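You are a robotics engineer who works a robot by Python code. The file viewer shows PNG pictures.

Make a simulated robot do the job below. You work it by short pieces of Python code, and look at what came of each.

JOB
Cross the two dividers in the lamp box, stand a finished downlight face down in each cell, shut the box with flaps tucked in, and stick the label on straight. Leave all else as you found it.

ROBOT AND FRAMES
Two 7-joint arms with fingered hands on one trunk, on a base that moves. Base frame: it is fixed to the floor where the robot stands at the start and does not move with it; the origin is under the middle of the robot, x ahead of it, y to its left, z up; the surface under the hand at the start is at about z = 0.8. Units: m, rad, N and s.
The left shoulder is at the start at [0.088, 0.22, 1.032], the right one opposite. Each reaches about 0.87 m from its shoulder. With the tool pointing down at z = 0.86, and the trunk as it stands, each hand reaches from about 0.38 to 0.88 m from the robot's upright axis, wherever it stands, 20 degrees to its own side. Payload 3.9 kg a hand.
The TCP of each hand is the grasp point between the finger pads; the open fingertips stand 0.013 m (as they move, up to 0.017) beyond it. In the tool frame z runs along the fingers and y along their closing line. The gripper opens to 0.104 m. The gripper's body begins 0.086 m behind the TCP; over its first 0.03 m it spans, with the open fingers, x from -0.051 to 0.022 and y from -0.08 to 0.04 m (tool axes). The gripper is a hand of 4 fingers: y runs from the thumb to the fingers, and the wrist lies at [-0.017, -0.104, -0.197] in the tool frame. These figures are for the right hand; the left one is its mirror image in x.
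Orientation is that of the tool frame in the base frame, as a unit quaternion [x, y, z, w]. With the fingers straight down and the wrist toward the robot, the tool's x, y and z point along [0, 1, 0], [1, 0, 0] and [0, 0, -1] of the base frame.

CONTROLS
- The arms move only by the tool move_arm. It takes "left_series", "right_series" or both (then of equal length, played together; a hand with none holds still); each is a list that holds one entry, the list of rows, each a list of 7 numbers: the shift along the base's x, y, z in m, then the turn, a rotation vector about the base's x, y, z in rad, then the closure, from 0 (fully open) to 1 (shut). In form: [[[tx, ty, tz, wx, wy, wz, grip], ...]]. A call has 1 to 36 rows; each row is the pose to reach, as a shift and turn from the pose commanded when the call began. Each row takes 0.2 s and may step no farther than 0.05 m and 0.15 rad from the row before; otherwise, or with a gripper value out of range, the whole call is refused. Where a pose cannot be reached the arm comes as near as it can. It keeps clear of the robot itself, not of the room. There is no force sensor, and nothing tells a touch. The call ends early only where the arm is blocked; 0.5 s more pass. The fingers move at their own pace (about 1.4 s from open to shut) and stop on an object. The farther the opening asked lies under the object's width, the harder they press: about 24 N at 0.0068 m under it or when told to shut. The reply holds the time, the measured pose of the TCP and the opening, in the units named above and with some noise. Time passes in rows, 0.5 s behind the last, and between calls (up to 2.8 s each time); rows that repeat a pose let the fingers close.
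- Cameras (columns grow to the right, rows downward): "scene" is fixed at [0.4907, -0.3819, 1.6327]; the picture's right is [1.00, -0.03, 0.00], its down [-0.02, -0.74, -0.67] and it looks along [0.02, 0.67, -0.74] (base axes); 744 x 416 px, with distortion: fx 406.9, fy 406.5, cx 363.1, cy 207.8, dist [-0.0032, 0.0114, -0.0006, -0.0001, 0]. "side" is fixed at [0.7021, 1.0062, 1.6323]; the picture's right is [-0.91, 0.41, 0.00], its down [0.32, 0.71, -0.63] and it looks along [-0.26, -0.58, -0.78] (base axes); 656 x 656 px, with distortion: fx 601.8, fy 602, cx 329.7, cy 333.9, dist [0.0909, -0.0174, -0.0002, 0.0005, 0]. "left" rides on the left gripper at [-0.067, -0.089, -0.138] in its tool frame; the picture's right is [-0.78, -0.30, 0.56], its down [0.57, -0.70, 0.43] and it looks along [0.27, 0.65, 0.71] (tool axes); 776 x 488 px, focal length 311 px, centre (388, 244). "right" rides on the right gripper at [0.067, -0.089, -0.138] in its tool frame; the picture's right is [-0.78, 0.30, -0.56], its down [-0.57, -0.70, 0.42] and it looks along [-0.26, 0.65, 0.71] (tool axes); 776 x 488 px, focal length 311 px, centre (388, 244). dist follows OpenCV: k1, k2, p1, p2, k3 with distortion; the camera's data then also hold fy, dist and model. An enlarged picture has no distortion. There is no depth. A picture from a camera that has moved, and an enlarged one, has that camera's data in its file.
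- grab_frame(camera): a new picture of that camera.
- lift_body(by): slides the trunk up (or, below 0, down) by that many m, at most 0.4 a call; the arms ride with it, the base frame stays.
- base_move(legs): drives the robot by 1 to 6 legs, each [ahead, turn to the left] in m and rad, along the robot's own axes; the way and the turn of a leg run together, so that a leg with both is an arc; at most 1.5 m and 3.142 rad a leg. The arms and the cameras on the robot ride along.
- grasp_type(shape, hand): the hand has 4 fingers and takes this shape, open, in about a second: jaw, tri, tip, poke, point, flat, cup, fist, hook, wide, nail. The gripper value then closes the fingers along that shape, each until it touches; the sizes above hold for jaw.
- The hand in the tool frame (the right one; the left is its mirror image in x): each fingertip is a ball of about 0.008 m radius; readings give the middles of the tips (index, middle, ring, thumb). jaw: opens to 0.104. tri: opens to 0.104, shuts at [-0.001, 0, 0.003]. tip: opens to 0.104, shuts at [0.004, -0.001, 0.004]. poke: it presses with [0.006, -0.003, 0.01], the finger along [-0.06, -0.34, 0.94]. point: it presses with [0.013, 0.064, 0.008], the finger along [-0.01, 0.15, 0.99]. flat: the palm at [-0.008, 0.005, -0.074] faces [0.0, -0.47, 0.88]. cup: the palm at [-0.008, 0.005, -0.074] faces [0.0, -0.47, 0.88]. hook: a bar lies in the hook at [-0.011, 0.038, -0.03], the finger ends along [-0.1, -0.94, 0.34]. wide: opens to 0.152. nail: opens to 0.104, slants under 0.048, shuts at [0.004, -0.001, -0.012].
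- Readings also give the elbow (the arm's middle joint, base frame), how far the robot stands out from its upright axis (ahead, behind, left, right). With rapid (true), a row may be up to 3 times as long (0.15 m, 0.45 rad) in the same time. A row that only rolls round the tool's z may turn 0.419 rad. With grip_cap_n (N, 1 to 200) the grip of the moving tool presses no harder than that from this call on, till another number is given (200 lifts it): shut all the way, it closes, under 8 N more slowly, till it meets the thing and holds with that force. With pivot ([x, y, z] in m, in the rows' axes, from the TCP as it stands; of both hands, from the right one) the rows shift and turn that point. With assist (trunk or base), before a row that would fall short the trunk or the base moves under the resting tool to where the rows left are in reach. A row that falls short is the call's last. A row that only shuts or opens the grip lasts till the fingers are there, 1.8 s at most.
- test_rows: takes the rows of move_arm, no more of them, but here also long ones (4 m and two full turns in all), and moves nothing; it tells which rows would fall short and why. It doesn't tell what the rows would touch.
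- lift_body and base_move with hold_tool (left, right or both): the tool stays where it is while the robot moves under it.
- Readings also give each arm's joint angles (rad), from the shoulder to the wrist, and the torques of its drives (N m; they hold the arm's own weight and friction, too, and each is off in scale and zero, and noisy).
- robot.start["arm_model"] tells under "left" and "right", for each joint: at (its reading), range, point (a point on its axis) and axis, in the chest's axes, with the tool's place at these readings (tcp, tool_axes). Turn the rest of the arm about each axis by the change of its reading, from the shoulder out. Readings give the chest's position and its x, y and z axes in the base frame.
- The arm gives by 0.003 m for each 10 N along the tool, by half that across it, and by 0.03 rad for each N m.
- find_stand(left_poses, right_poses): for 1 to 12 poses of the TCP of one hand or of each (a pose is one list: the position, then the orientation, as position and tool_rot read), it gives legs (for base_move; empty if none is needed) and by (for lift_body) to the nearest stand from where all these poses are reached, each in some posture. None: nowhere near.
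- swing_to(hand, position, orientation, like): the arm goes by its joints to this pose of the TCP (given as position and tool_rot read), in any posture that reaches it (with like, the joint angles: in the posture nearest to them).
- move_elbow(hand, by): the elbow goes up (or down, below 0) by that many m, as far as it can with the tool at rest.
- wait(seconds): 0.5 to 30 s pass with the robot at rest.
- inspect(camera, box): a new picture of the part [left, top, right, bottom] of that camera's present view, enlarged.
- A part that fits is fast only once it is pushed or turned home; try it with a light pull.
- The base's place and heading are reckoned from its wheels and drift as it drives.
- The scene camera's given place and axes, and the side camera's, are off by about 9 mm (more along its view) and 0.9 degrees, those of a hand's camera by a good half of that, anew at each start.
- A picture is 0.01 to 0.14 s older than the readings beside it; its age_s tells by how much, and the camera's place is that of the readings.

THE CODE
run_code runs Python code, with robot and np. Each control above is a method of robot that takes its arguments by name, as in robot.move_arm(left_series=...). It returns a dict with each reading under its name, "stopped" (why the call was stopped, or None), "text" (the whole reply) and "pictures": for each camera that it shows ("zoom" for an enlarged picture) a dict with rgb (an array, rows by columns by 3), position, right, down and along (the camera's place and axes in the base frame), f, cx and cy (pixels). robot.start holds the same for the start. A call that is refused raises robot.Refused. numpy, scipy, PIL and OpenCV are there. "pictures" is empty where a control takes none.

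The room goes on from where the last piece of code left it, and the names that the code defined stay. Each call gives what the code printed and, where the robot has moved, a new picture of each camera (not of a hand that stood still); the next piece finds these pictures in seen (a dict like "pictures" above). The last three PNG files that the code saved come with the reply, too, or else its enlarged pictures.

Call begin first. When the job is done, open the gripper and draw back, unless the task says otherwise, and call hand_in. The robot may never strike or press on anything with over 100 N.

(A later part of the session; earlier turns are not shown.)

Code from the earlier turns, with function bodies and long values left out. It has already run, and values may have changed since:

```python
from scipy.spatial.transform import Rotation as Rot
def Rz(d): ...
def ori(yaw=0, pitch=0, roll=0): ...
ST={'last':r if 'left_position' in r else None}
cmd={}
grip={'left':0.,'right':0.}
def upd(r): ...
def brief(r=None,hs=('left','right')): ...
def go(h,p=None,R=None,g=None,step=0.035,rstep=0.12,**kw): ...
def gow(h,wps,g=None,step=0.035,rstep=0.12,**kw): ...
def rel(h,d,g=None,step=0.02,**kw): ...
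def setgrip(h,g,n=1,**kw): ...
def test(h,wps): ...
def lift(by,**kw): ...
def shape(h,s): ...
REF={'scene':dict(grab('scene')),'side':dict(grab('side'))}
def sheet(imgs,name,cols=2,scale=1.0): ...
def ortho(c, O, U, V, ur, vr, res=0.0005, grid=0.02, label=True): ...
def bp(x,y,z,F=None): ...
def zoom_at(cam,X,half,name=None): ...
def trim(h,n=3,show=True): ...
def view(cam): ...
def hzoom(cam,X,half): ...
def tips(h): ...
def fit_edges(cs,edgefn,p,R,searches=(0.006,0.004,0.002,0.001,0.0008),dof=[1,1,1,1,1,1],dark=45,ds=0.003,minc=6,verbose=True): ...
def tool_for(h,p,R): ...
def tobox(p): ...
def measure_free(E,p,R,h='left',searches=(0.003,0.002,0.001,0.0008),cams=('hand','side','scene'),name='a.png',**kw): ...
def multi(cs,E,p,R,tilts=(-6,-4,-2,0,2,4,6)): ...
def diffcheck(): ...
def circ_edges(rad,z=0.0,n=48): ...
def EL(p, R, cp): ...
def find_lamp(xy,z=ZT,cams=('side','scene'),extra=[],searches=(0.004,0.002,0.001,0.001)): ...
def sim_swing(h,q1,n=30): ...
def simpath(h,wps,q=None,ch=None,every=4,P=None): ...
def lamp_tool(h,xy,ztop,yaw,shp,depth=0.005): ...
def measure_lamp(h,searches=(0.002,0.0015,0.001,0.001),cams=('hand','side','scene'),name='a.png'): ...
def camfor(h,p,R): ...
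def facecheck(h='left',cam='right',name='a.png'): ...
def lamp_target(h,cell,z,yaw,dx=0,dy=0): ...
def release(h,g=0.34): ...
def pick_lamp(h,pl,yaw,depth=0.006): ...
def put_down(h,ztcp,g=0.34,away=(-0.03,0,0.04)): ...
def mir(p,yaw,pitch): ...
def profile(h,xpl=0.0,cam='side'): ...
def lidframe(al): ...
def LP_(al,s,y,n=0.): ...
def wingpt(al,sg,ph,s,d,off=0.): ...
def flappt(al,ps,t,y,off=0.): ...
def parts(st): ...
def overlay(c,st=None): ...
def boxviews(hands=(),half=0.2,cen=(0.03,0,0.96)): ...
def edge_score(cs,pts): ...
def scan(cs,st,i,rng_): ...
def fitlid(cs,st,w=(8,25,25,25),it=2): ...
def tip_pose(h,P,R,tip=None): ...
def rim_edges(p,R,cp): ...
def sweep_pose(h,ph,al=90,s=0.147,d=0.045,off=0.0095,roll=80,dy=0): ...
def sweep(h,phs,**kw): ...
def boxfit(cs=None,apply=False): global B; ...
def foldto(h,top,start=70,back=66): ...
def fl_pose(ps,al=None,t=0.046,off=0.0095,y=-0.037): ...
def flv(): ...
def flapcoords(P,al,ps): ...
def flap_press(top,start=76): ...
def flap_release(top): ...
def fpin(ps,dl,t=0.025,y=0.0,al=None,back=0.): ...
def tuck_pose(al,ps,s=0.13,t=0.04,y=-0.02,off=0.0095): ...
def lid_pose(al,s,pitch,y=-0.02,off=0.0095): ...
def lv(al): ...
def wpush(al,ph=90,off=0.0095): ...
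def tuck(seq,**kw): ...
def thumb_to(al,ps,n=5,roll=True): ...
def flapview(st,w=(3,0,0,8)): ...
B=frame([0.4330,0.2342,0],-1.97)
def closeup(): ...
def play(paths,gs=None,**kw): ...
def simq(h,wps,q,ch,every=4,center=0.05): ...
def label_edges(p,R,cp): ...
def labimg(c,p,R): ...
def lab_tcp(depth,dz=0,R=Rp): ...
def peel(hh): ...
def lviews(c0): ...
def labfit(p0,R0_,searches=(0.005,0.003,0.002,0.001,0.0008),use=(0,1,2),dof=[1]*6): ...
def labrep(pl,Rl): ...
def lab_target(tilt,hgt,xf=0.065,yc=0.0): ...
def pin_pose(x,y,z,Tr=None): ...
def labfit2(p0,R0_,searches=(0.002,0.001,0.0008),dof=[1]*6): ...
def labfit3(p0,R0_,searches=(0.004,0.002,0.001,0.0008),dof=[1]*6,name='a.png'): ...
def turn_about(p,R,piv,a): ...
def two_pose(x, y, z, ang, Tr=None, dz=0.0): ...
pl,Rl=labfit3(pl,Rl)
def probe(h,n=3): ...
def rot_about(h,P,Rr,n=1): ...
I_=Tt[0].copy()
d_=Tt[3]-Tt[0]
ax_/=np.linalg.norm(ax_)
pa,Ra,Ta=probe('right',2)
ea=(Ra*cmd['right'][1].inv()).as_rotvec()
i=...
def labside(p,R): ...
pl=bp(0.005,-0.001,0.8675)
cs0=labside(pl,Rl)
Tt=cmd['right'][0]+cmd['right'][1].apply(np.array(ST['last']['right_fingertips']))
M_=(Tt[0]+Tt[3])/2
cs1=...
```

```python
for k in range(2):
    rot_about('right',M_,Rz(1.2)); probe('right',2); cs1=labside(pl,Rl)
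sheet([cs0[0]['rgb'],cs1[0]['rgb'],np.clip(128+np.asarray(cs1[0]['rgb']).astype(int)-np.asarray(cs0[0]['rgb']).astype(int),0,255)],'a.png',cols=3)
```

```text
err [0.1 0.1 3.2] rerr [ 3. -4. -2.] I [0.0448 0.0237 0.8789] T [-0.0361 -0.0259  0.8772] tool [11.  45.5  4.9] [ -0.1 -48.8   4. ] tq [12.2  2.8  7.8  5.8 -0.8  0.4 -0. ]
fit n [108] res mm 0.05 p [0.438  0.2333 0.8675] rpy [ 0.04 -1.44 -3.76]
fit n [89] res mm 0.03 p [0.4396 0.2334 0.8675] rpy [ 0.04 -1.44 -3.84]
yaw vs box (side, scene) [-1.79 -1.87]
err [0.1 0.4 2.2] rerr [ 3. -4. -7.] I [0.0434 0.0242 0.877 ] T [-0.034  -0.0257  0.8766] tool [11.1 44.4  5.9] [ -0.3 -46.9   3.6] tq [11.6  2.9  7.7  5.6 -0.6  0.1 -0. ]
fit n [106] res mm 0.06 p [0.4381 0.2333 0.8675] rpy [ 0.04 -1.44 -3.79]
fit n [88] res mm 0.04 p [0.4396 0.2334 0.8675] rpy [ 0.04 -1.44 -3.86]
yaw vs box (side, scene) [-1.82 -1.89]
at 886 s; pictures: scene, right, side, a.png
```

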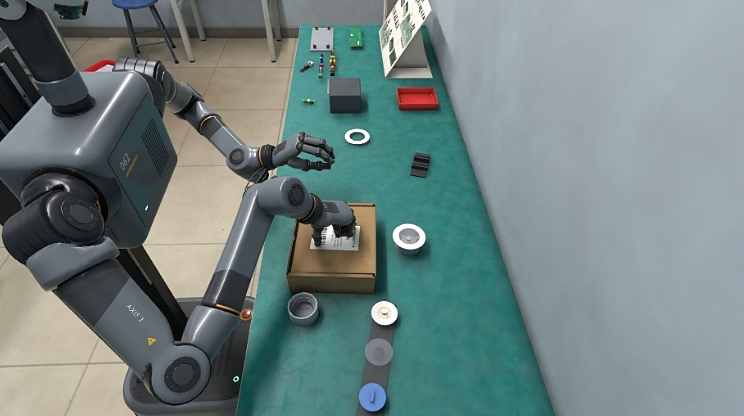

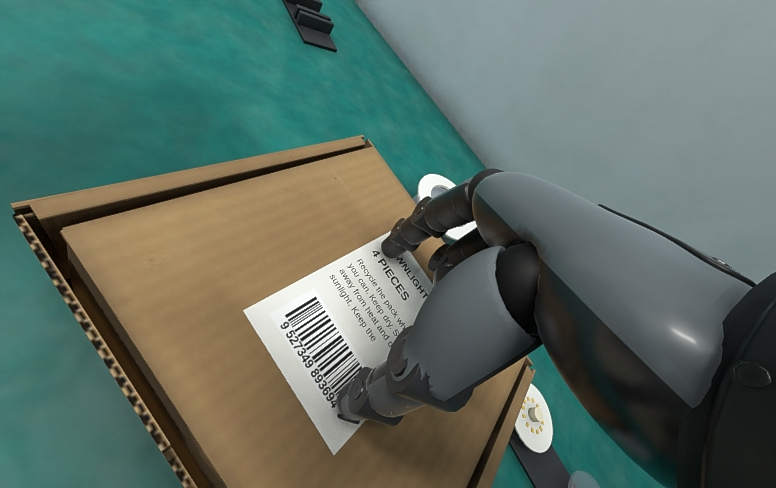

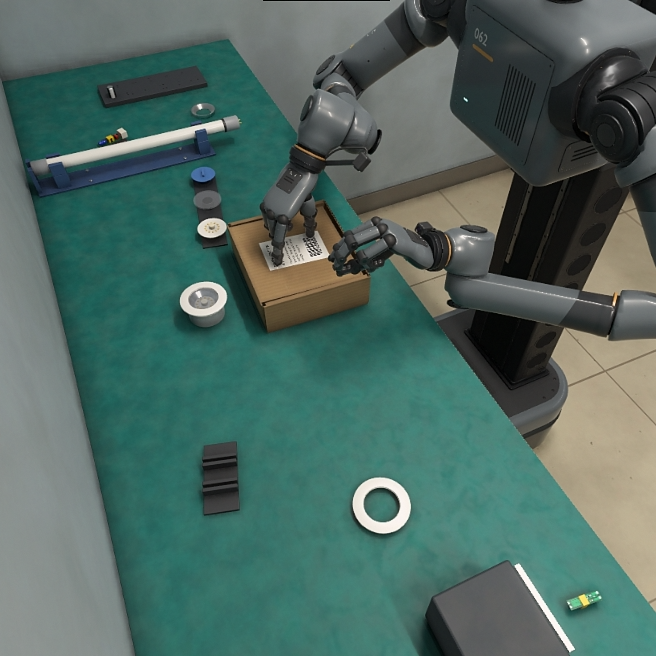

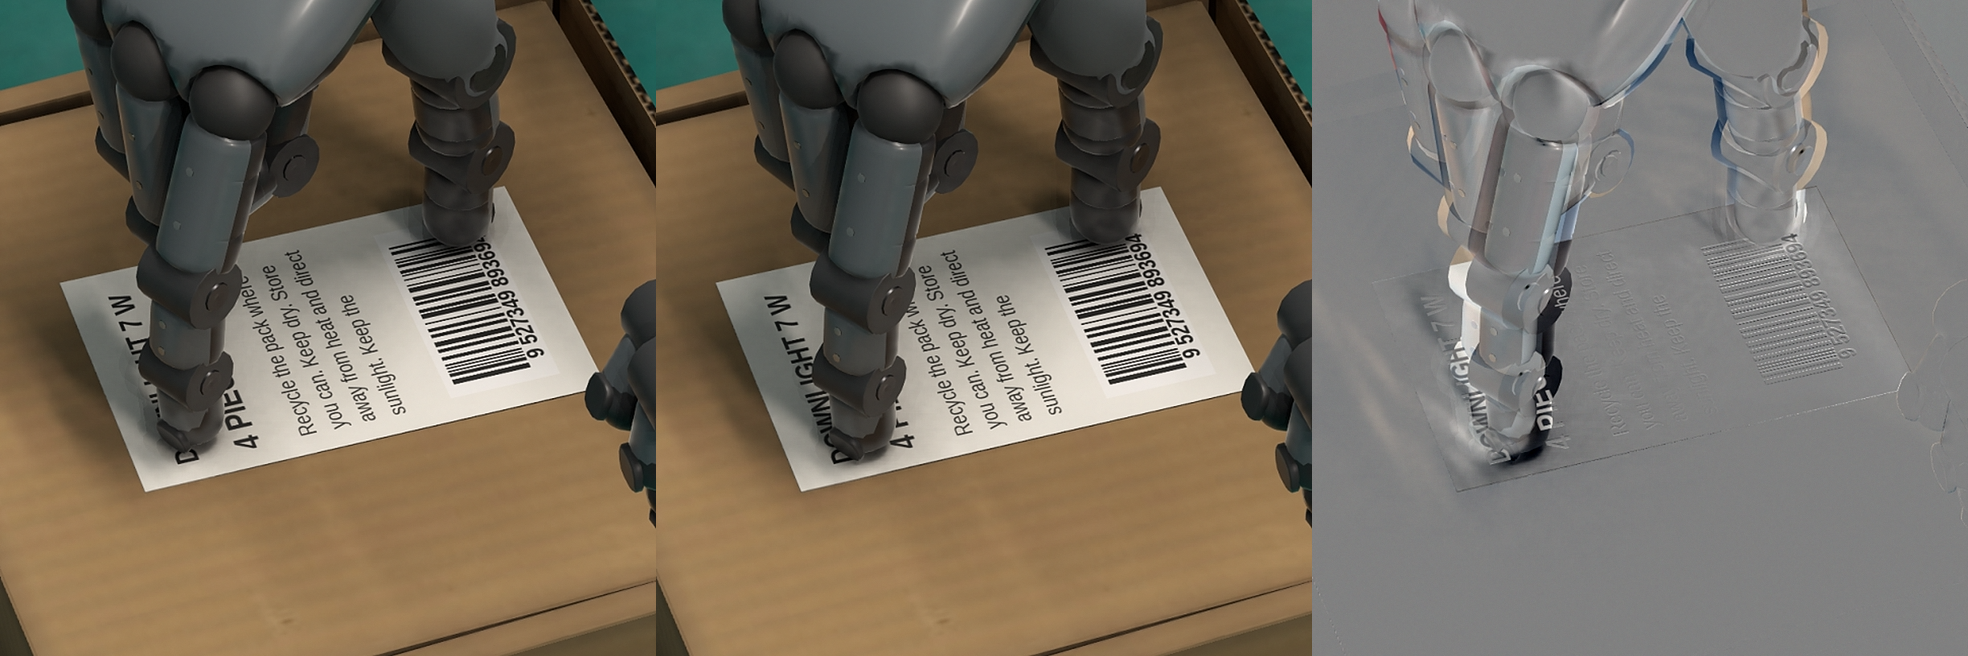

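```python
rel('right',[0,0,0.035],step=0.01)
shape('right','poke')
print(ST['last']['right_fingertips'], grip)
PK=np.array([0.006,-0.003,0.010])
def poke_pose(x,y,z,yaw=25,pitch=12):
    R=ori(B['yaw']+yaw,pitch,0); return bp(x,y,z)-R.apply(PK),R
def labz(x): return 0.8675+(x-0.005)*np.tan(np.radians(1.4))
go('right',*poke_pose(0.005,-0.001,0.880),step=0.015)
trim('right')
probe('right',2)
print(tobox(tips('right')).round(4))
sheet([hzoom('left',bp(0.005,0.0,0.875),0.05)['rgb'],zoom_at('side',bp(0.005,0,0.87),0.075)['rgb'],zoom_at('scene',bp(0.005,0,0.87),0.06)['rgb'],view('right')['rgb']],'a.png')
```

```text
[[0.0063, -0.0048, 0.0008], [-0.0109, -0.0028, -0.0433], [-0.0307, -0.0069, -0.0478], [0.0183, 0.0018, -0.0339]] {'left': 0.92, 'right': 0.0}
trim right [-0.2 -0.6  1.6]
err [-0.5  0.6 -0.6] rerr [ 3.  2. -3.] I [-0.0028 -0.0035  0.8889] T [-0.0073  0.0059  0.9238] tool [ 6.2 -8.8 -0.9] [ 16.8  -1.7 -35. ] tq [12.6  2.5  9.5  7.8 -1.2  0.7  0.1]
[[-0.0028 -0.0035  0.8889]
 [ 0.0009 -0.0207  0.9339]
 [ 0.0043 -0.0403  0.9403]
 [-0.0073  0.0059  0.9237]]
at 893 s; pictures: scene, right, side, a.png
```

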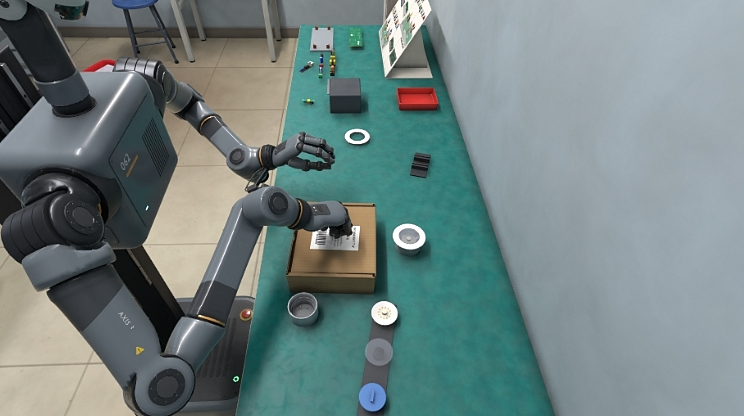

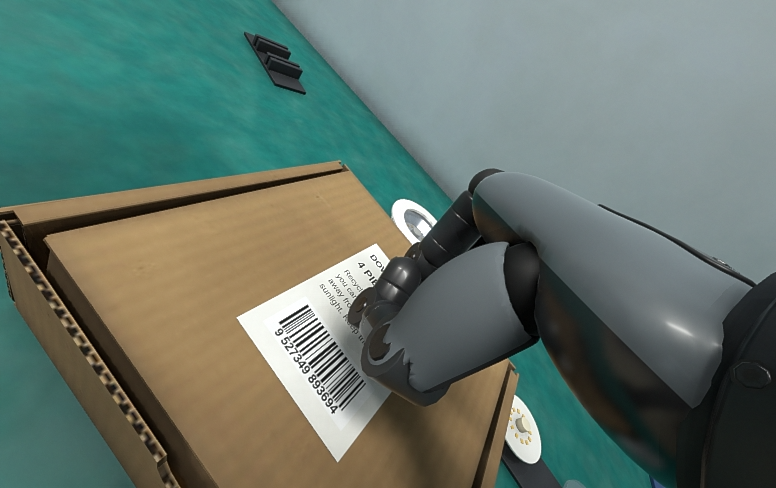

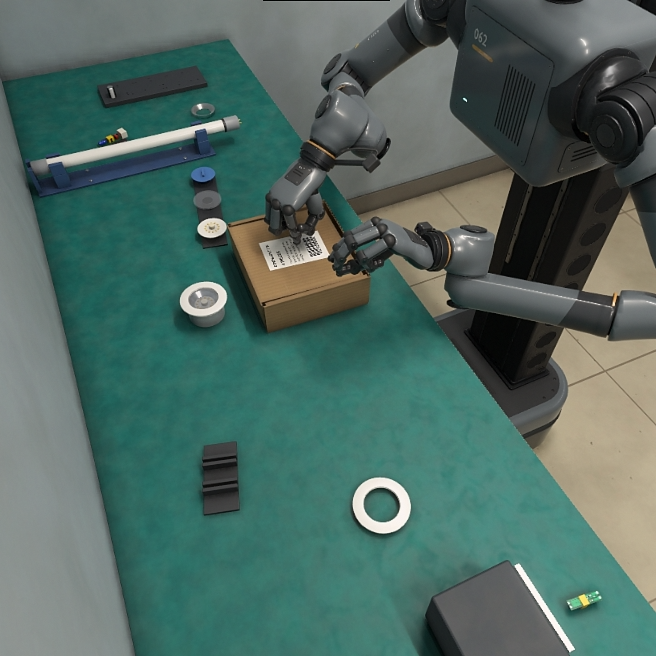

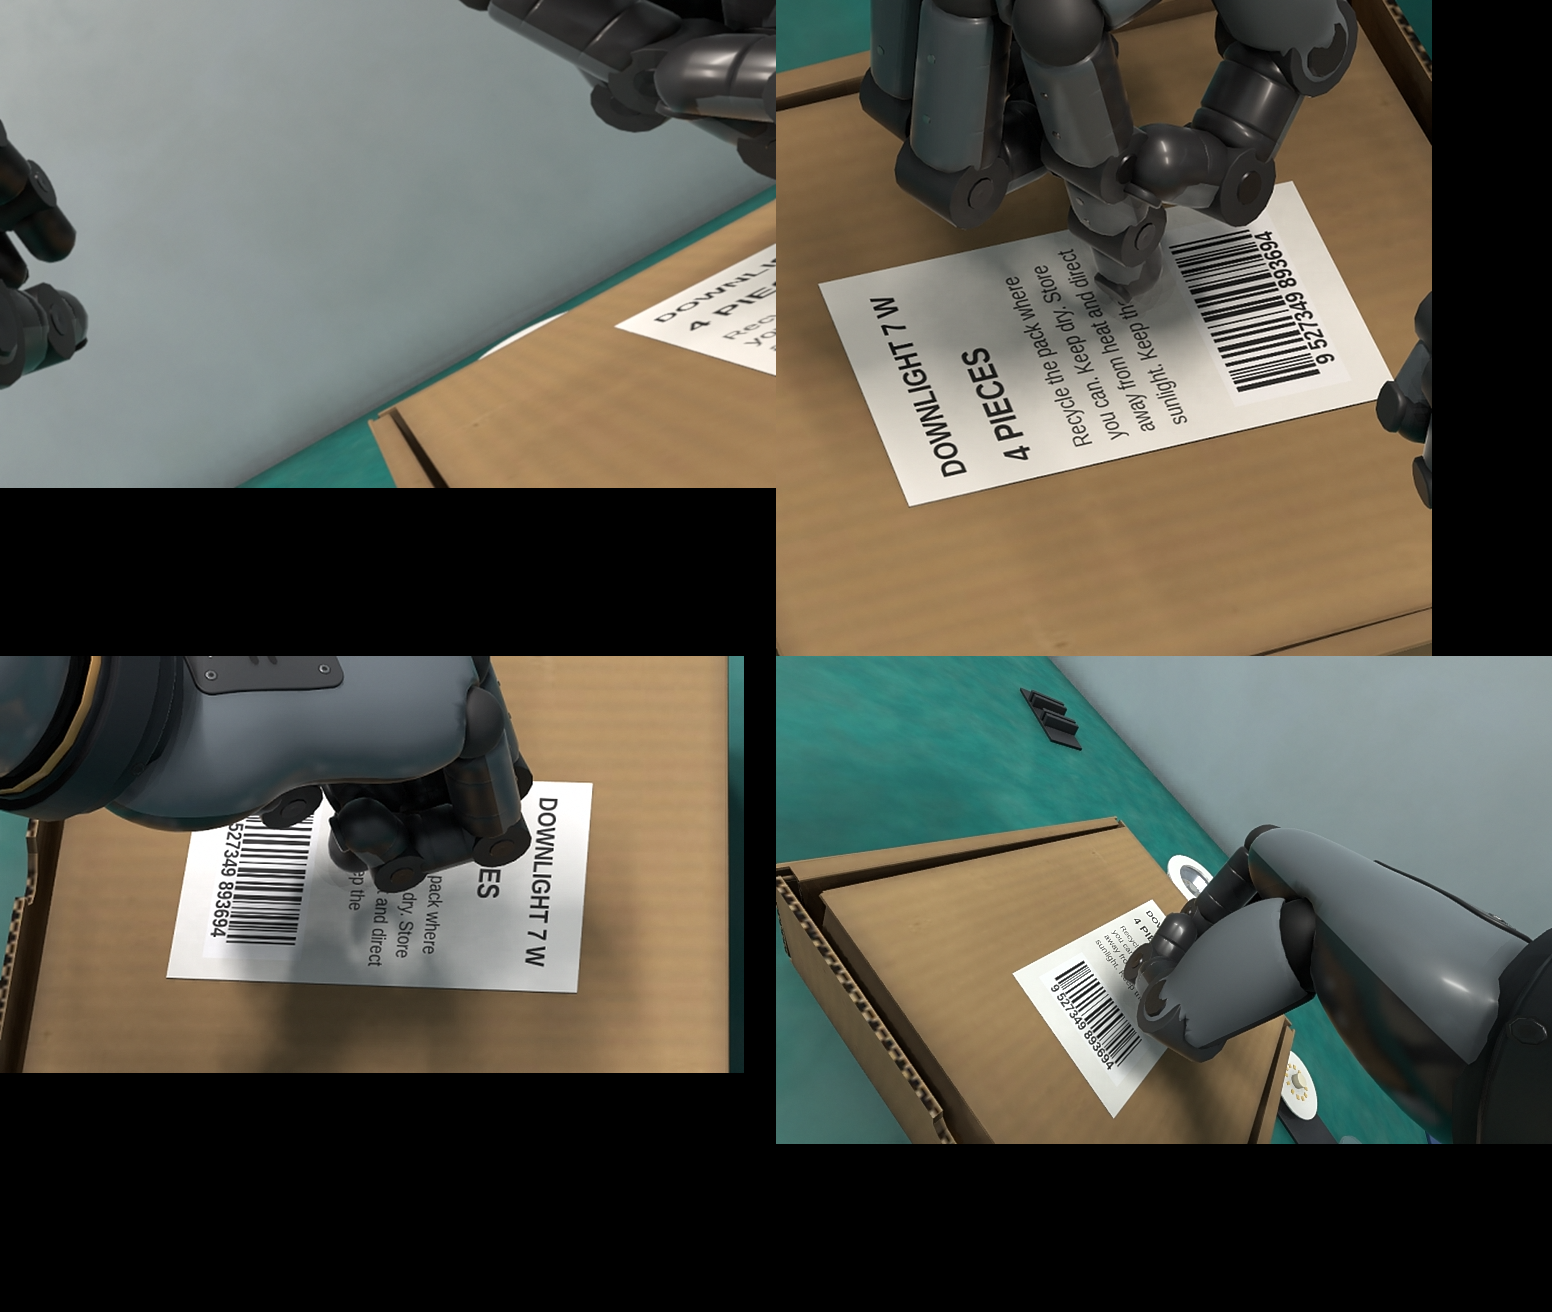

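```python
PK=np.array(ST['last']['right_fingertips'][0])
def poke_pose(x,y,z,yaw=25,pitch=18):
    R=ori(B['yaw']+yaw,pitch,0); return bp(x,y,z)-R.apply(PK),R
go('right',*poke_pose(0.005,-0.001,labz(0.005)+0.016),step=0.01); probe('right',2)
for dz in (0.011,0.009,0.0075,0.006):
    go('right',*poke_pose(0.005,-0.001,labz(0.005)+dz),step=0.003); print(dz,end=' '); probe('right',2)
sheet([zoom_at('side',bp(0.005,0,0.87),0.13)['rgb'],view('right')['rgb']],'a.png')
```

```text
err [-0.9  0.4 -1.7] rerr [-3. -2. -4.] I [ 0.0041 -0.0006  0.8818] T [-0.0038  0.0075  0.9164] tool [ 6.2 -8.8 -0.9] [ 16.8  -1.7 -35. ] tq [12.1  2.5  9.2  7.8 -1.1  0.7  0.1]
0.011 err [-0.9  0.4 -0.6] rerr [-2. -4. -3.] I [0.0161 0.0055 0.8767] T [-0.0024 -0.003   0.9159] tool [6.8 3.6 4.4] [  6.7  -3.6 -39.2] tq [10.9  2.6  8.   7.8 -0.9  0.5  0.1]
0.009 err [0.5 2.2 2. ] rerr [ 0. -7. -3.] I [0.0136 0.0053 0.8777] T [-0.0006 -0.0022  0.9174] tool [ 6.4 -0.4  2.6] [  5.5  -3.  -40.1] tq [ 8.8  3.1  5.4  6.  -0.2 -0.3 -0.2]
0.0075 err [-0.5  1.2  3.3] rerr [ 1. -7. -2.] I [0.0104 0.0031 0.8773] T [-0.0018 -0.003   0.9171] tool [ 6.4 -2.8  2. ] [  6.   -3.2 -40. ] tq [ 8.4  2.4  4.7  5.6 -0.1  0.2 -0.1]
0.006 err [-2.7  0.1  5. ] rerr [ 4. -7. -2.] I [0.0103 0.0034 0.8775] T [-0.0049 -0.0047  0.9169] tool [ 6.8 -0.5  2.8] [  5.9  -4.4 -40. ] tq [ 8.2  3.2  5.   4.5 -0.1  0.1 -0.1]
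at 902 s; pictures: scene, right, side, a.png
```

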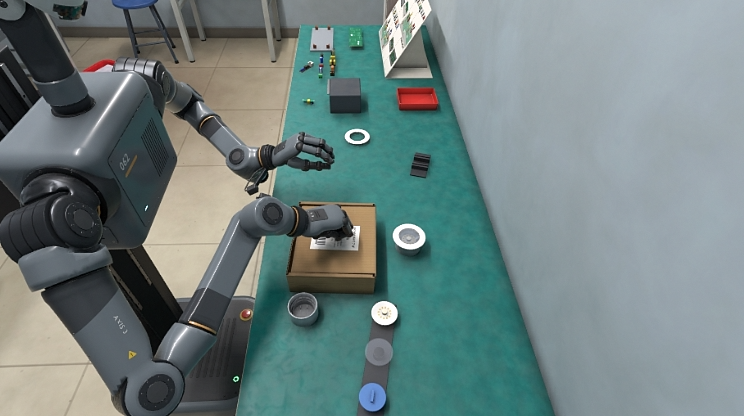

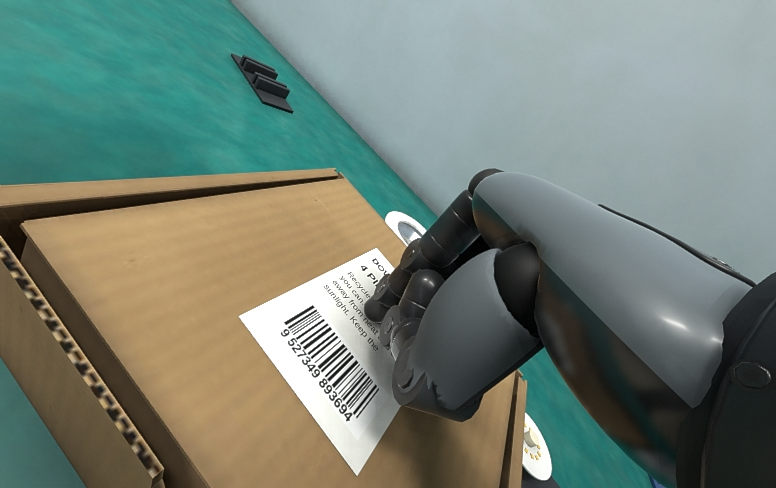

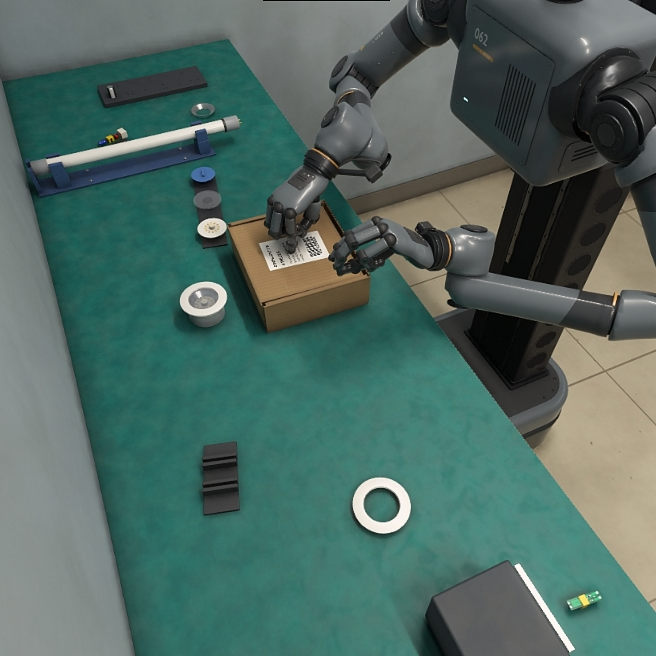

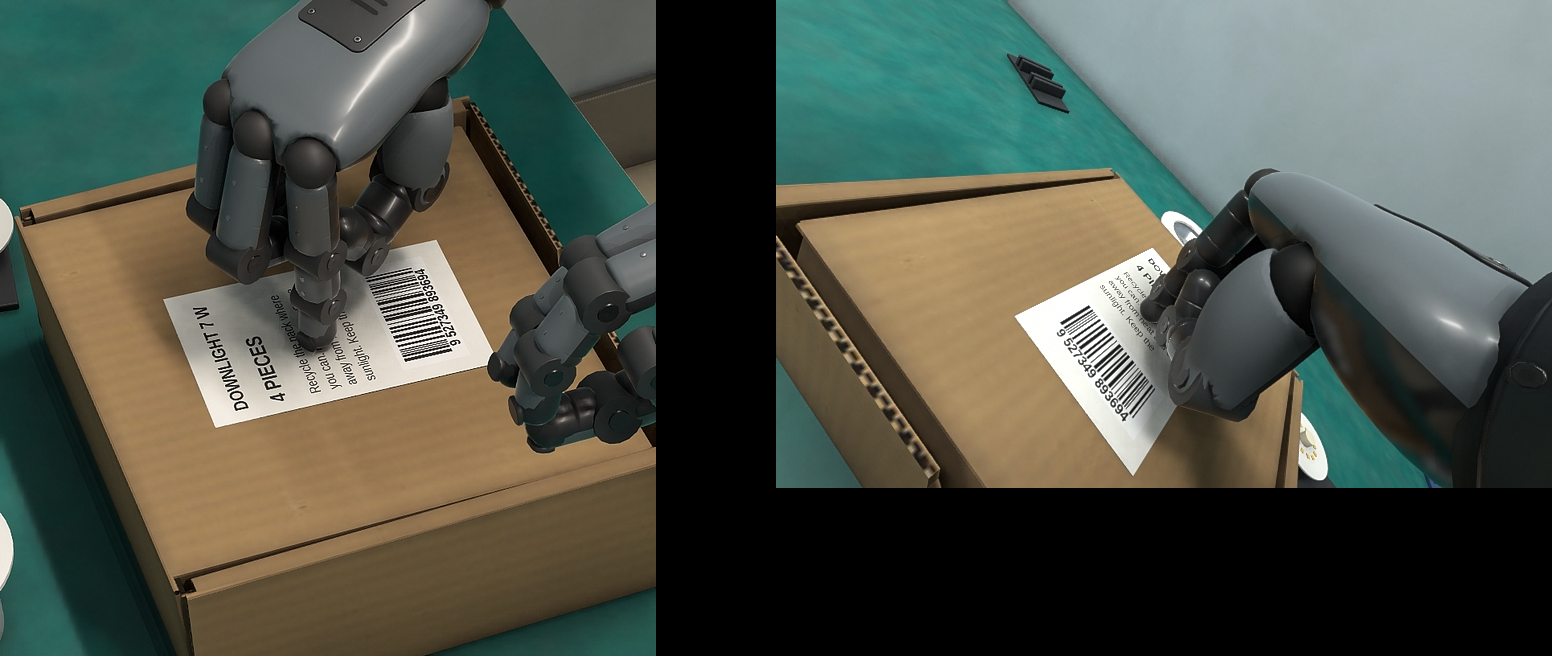

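```python
def press(x,y):
    h='right'
    rel(h,[0,0,0.016],step=0.008)
    go(h,*poke_pose(x,y,labz(x)+0.022),step=0.025)
    gow(h,[poke_pose(x,y,labz(x)+dz) for dz in (0.016,0.012,0.009,0.007)])
    print((x,y),end=' '); probe(h,2)
for x,y in [(0.040,0.019),(0.040,-0.027),(0.0,-0.027),(-0.043,-0.025),(-0.043,0.021),(0.0,0.020)]:
    press(x,y)
rel('right',[0,0,0.04],step=0.01)
cs=labside(pl,Rl); print(boxfit())
sheet([zoom_at('side',bp(0.005,0,0.87),0.15)['rgb'],zoom_at('scene',bp(0.005,0,0.87),0.13)['rgb']],'a.png')
```

```text
(0.04, 0.019) err [-0.4  1.9  4.3] rerr [  2. -10.  -3.] I [0.0483 0.0253 0.878 ] T [0.0331 0.0176 0.9181] tool [6.5 0.  3.7] [  5.8  -3.4 -39.7] tq [10.3  1.6  5.3  5.3 -0.1  0.  -0.1]
(0.04, -0.027) err [-0.8 -0.2  4.4] rerr [ 0. -9. -4.] I [ 0.0459 -0.0233  0.879 ] T [ 0.0328 -0.0305  0.9182] tool [ 7.  -1.7  2.2] [  5.8  -3.4 -39.7] tq [ 8.8  4.2  5.1  4.9 -0.  -0.  -0.2]
(0.0, -0.027) err [-0.4  1.3  3.7] rerr [ 3. -9. -1.] I [ 0.0081 -0.0208  0.8769] T [-0.0068 -0.0291  0.9165] tool [7.  0.2 3.3] [  5.8  -3.4 -39.7] tq [ 7.2  3.1  4.2  5.9  0.1  0.2 -0.1]
(-0.043, -0.025) err [0.1 0.5 4.4] rerr [ 0. -9. -5.] I [-0.0339 -0.0193  0.8776] T [-0.0493 -0.0277  0.9162] tool [7.1 1.  2.4] [  5.8  -3.4 -39.7] tq [ 6.   3.2  3.8  5.8  0.  -0.1 -0.1]
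(-0.043, 0.021) err [-2.4  0.2  4.5] rerr [ 3. -6. -4.] I [-0.0367  0.0261  0.8768] T [-0.052   0.0178  0.9163] tool [7.  0.4 3.2] [  6.   -3.6 -39.8] tq [ 6.9  2.2  4.2  5.6 -0.1  0.3 -0.1]
(0.0, 0.02) err [0.8 0.3 4. ] rerr [ 0. -9. -5.] I [0.0091 0.0254 0.877 ] T [-0.0056  0.0168  0.9171] tool [7.3 0.  3.3] [  5.5  -3.4 -40.1] tq [ 8.2  2.1  5.   5.9 -0.1  0.1 -0.1]
fit n [116] res mm 0.05 p [0.4381 0.2333 0.8675] rpy [ 0.04 -1.44 -3.76]
fit n [126] res mm 0.03 p [0.4396 0.2335 0.8675] rpy [ 0.04 -1.44 -3.9 ]
yaw vs box (side, scene) [-1.79 -1.93]
fit n [188, 172] res mm 0.16 p [0.4343 0.2342 0.869 ] rpy [ 0.  0. -2.]
(array([0.4343, 0.2342, 0.869 ]), Rotation.from_matrix(array([[ 0.9994,  0.035 ,  0.    ],
                            [-0.035 ,  0.9994, -0.    ],
                            [-0.    ,  0.    ,  1.    ]])))
at 927 s; pictures: scene, right, side, a.png
```

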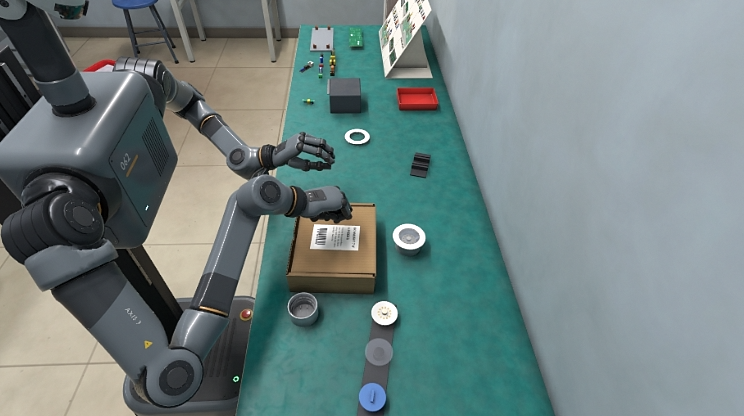

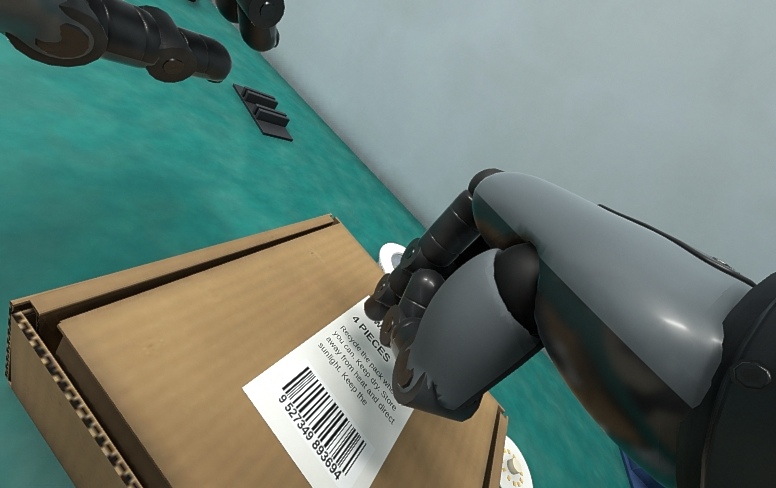

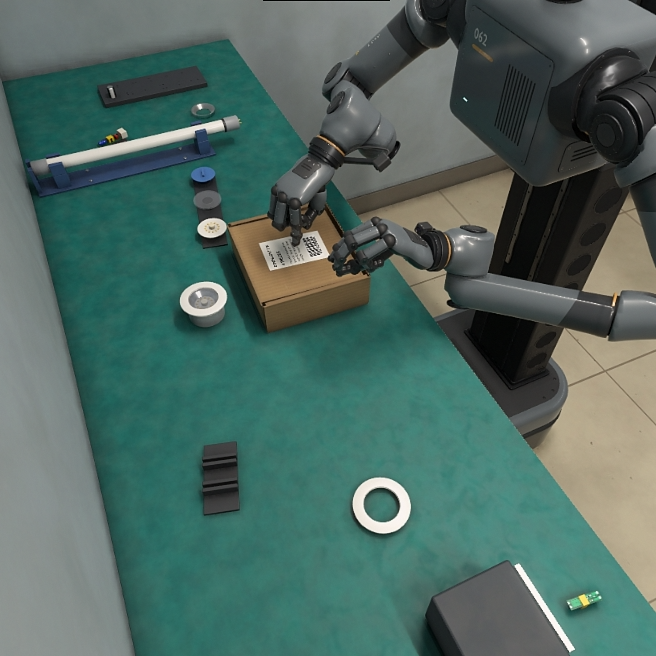

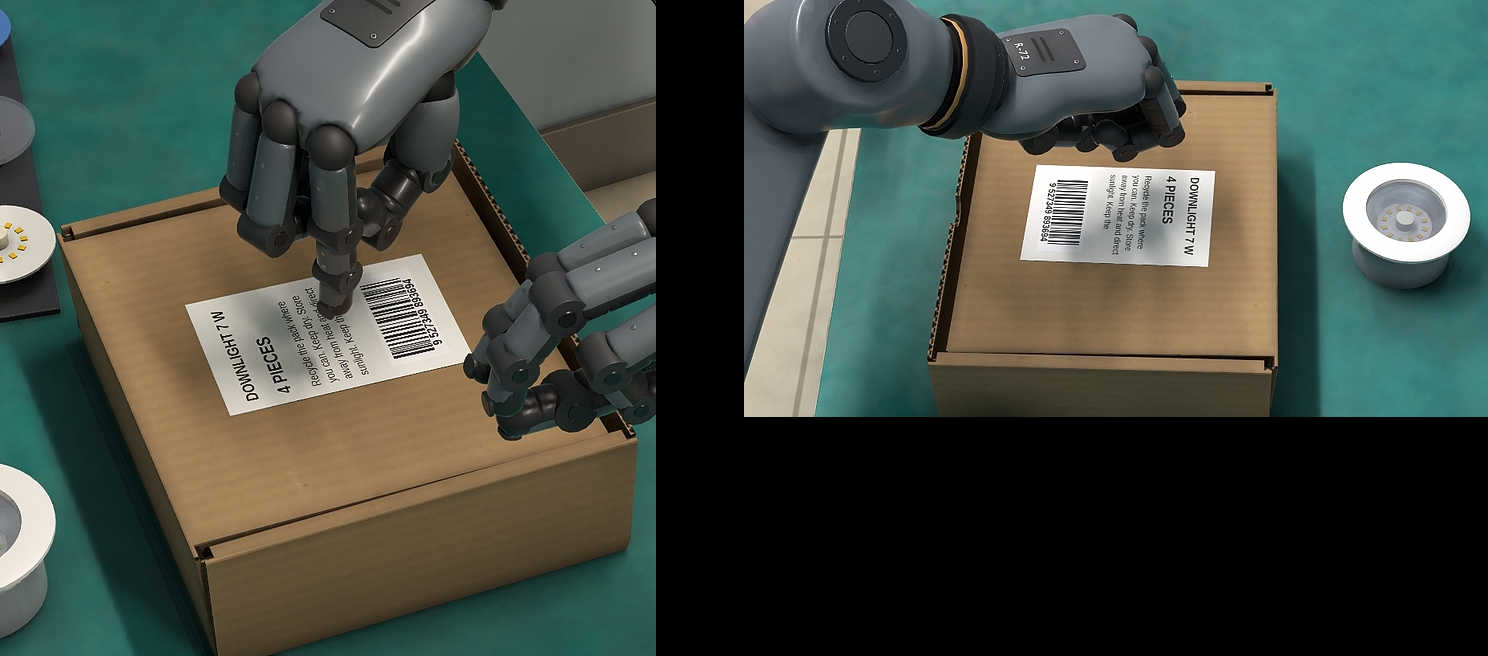

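```python
lift(0.12); brief()
wr=[(np.array([0.46,0.10,1.06]),ori(15,10,0)),(np.array([0.42,-0.06,1.08]),ori(0,10,0))]
wl=[(np.array([0.48,0.46,1.10]),cmd['left'][1]),(np.array([0.48,0.55,1.10]),ori(0,45,0))]
print(test('right',wr)); print(test('left',wl))
```

```text
left p [0.4193 0.3958 1.0885] err [0. 0. 0.] rerr [0. 0. 0.] w 0.0074 elb [-0.021  0.688  1.076] q [-0.15  0.93 -0.68  2.23 -1.49 -0.86  1.97]
right p [0.444  0.2529 1.0353] err [0. 0. 0.] rerr [0. 0. 0.] w 0.0 elb [ 0.178 -0.118  1.062] q [ 0.47  0.66 -0.91  2.3   0.05 -1.31  0.94]
t 928.7 stopped None chest [-0.0584, 0.2423, 1.2646] base [-0.0612, 0.2434, 0.04]
every row is in reach
right fingertips at the last pose, as now bent (base frame): [[0.422, -0.051, 1.078], [0.411, -0.069, 1.126], [0.406, -0.088, 1.133], [0.411, -0.052, 1.12]]
every row is in reach
left fingertips at the last pose, as now bent (base frame): [[0.489, 0.544, 1.106], [0.489, 0.563, 1.106], [0.435, 0.582, 1.134], [0.471, 0.552, 1.09]]
at 929 s; pictures: scene, right, left, side
```

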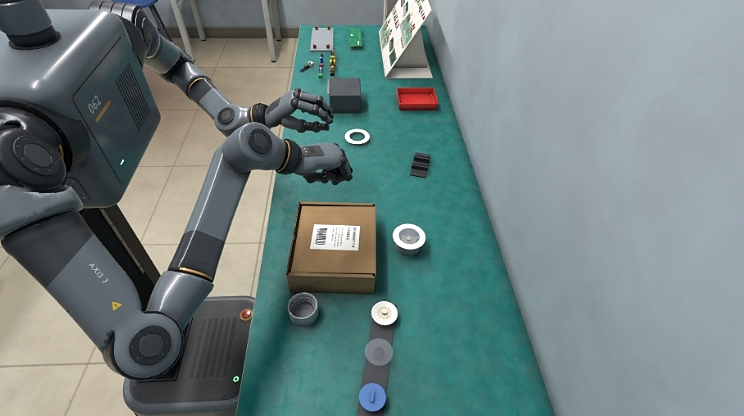

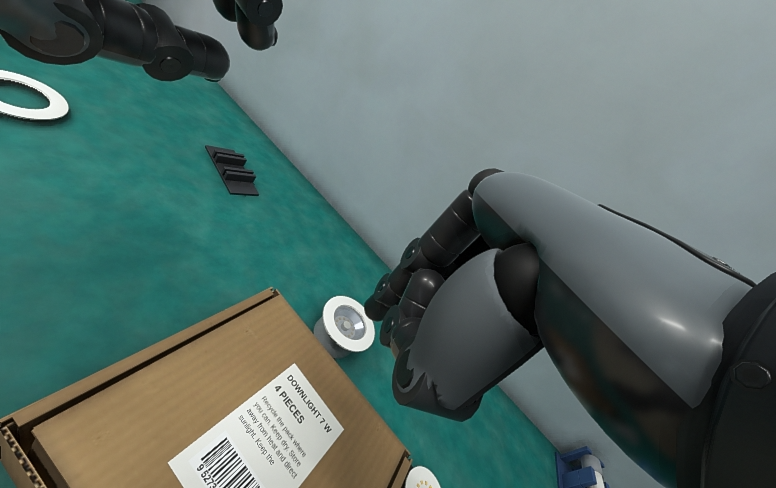

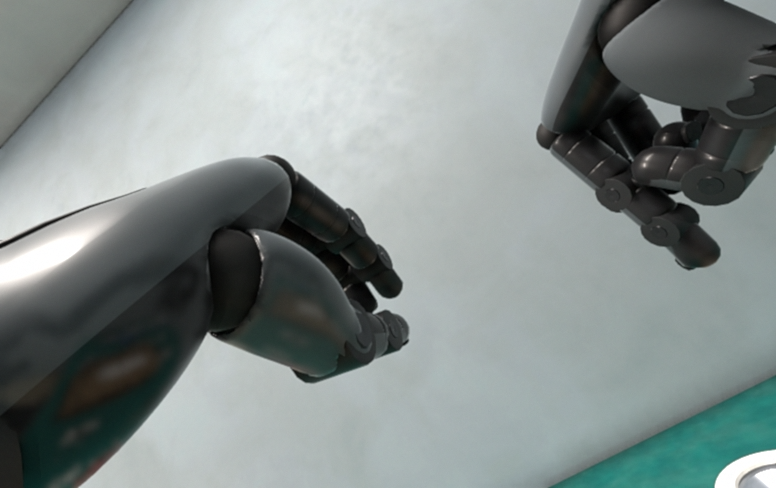

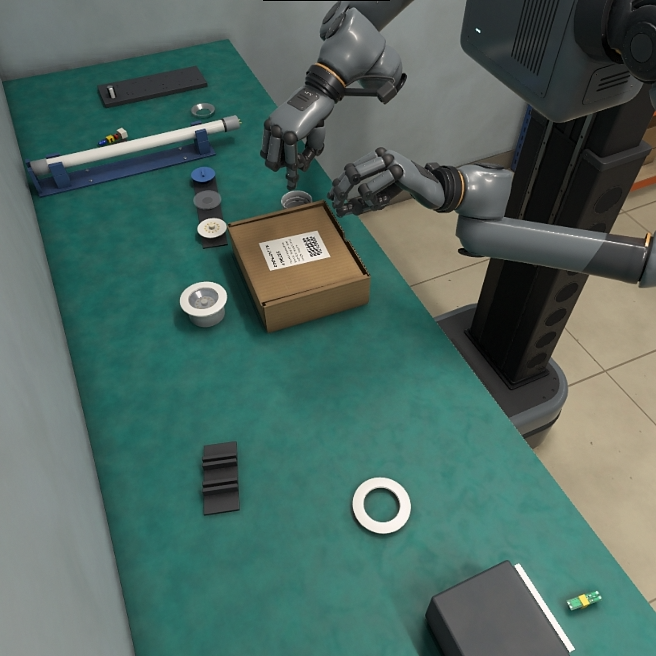

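```python
gow('right',wr); gow('left',wl)
shape('right','jaw'); shape('left','jaw')
setgrip('right',0.0,2); setgrip('left',0.0,2)
upd(robot.wait(seconds=8)); brief()
c1=zoom_at('side',bp(0,0,0.867),0.16); c2=zoom_at('scene',bp(0,0,0.867),0.14)
cs=labside(pl,Rl)
sheet([c1['rgb'],c2['rgb']]+[ortho(c,bp(0,0,0.8673),-B['ey'],B['ex'],(-0.13,0.13),(-0.12,0.13),0.0004,0.02) for c in (c1,c2)],'a.png')
diffcheck()
sheet([REF['scene']['rgb'],REF['side']['rgb']],'c.png')
```

```text
left p [0.4788 0.5487 1.1005] err [-0.0012 -0.0013  0.0005] rerr [-0.003  0.003 -0.   ] w 0.0965 elb [-0.02   0.756  1.228] q [-0.28  1.46 -0.23  2.25 -0.6  -0.64  1.91]
right p [ 0.4225 -0.0593  1.0819] err [0.0025 0.0007 0.0019] rerr [-0.001 -0.004  0.006] w 0.0965 elb [ 0.028 -0.15   1.034] q [-0.08  0.62  0.12  2.51  0.47 -1.54  0.43]
t 944.7 stopped None chest [-0.059, 0.2423, 1.2668] base [-0.0612, 0.2434, 0.04]
fit n [96] res mm 0.05 p [0.4382 0.2333 0.8675] rpy [ 0.04 -1.44 -3.79]
fit n [126] res mm 0.03 p [0.4396 0.2335 0.8675] rpy [ 0.04 -1.44 -3.88]
yaw vs box (side, scene) [-1.82 -1.91]
at 946 s; pictures: scene, right, left, side, a.png, b.png, c.png
```

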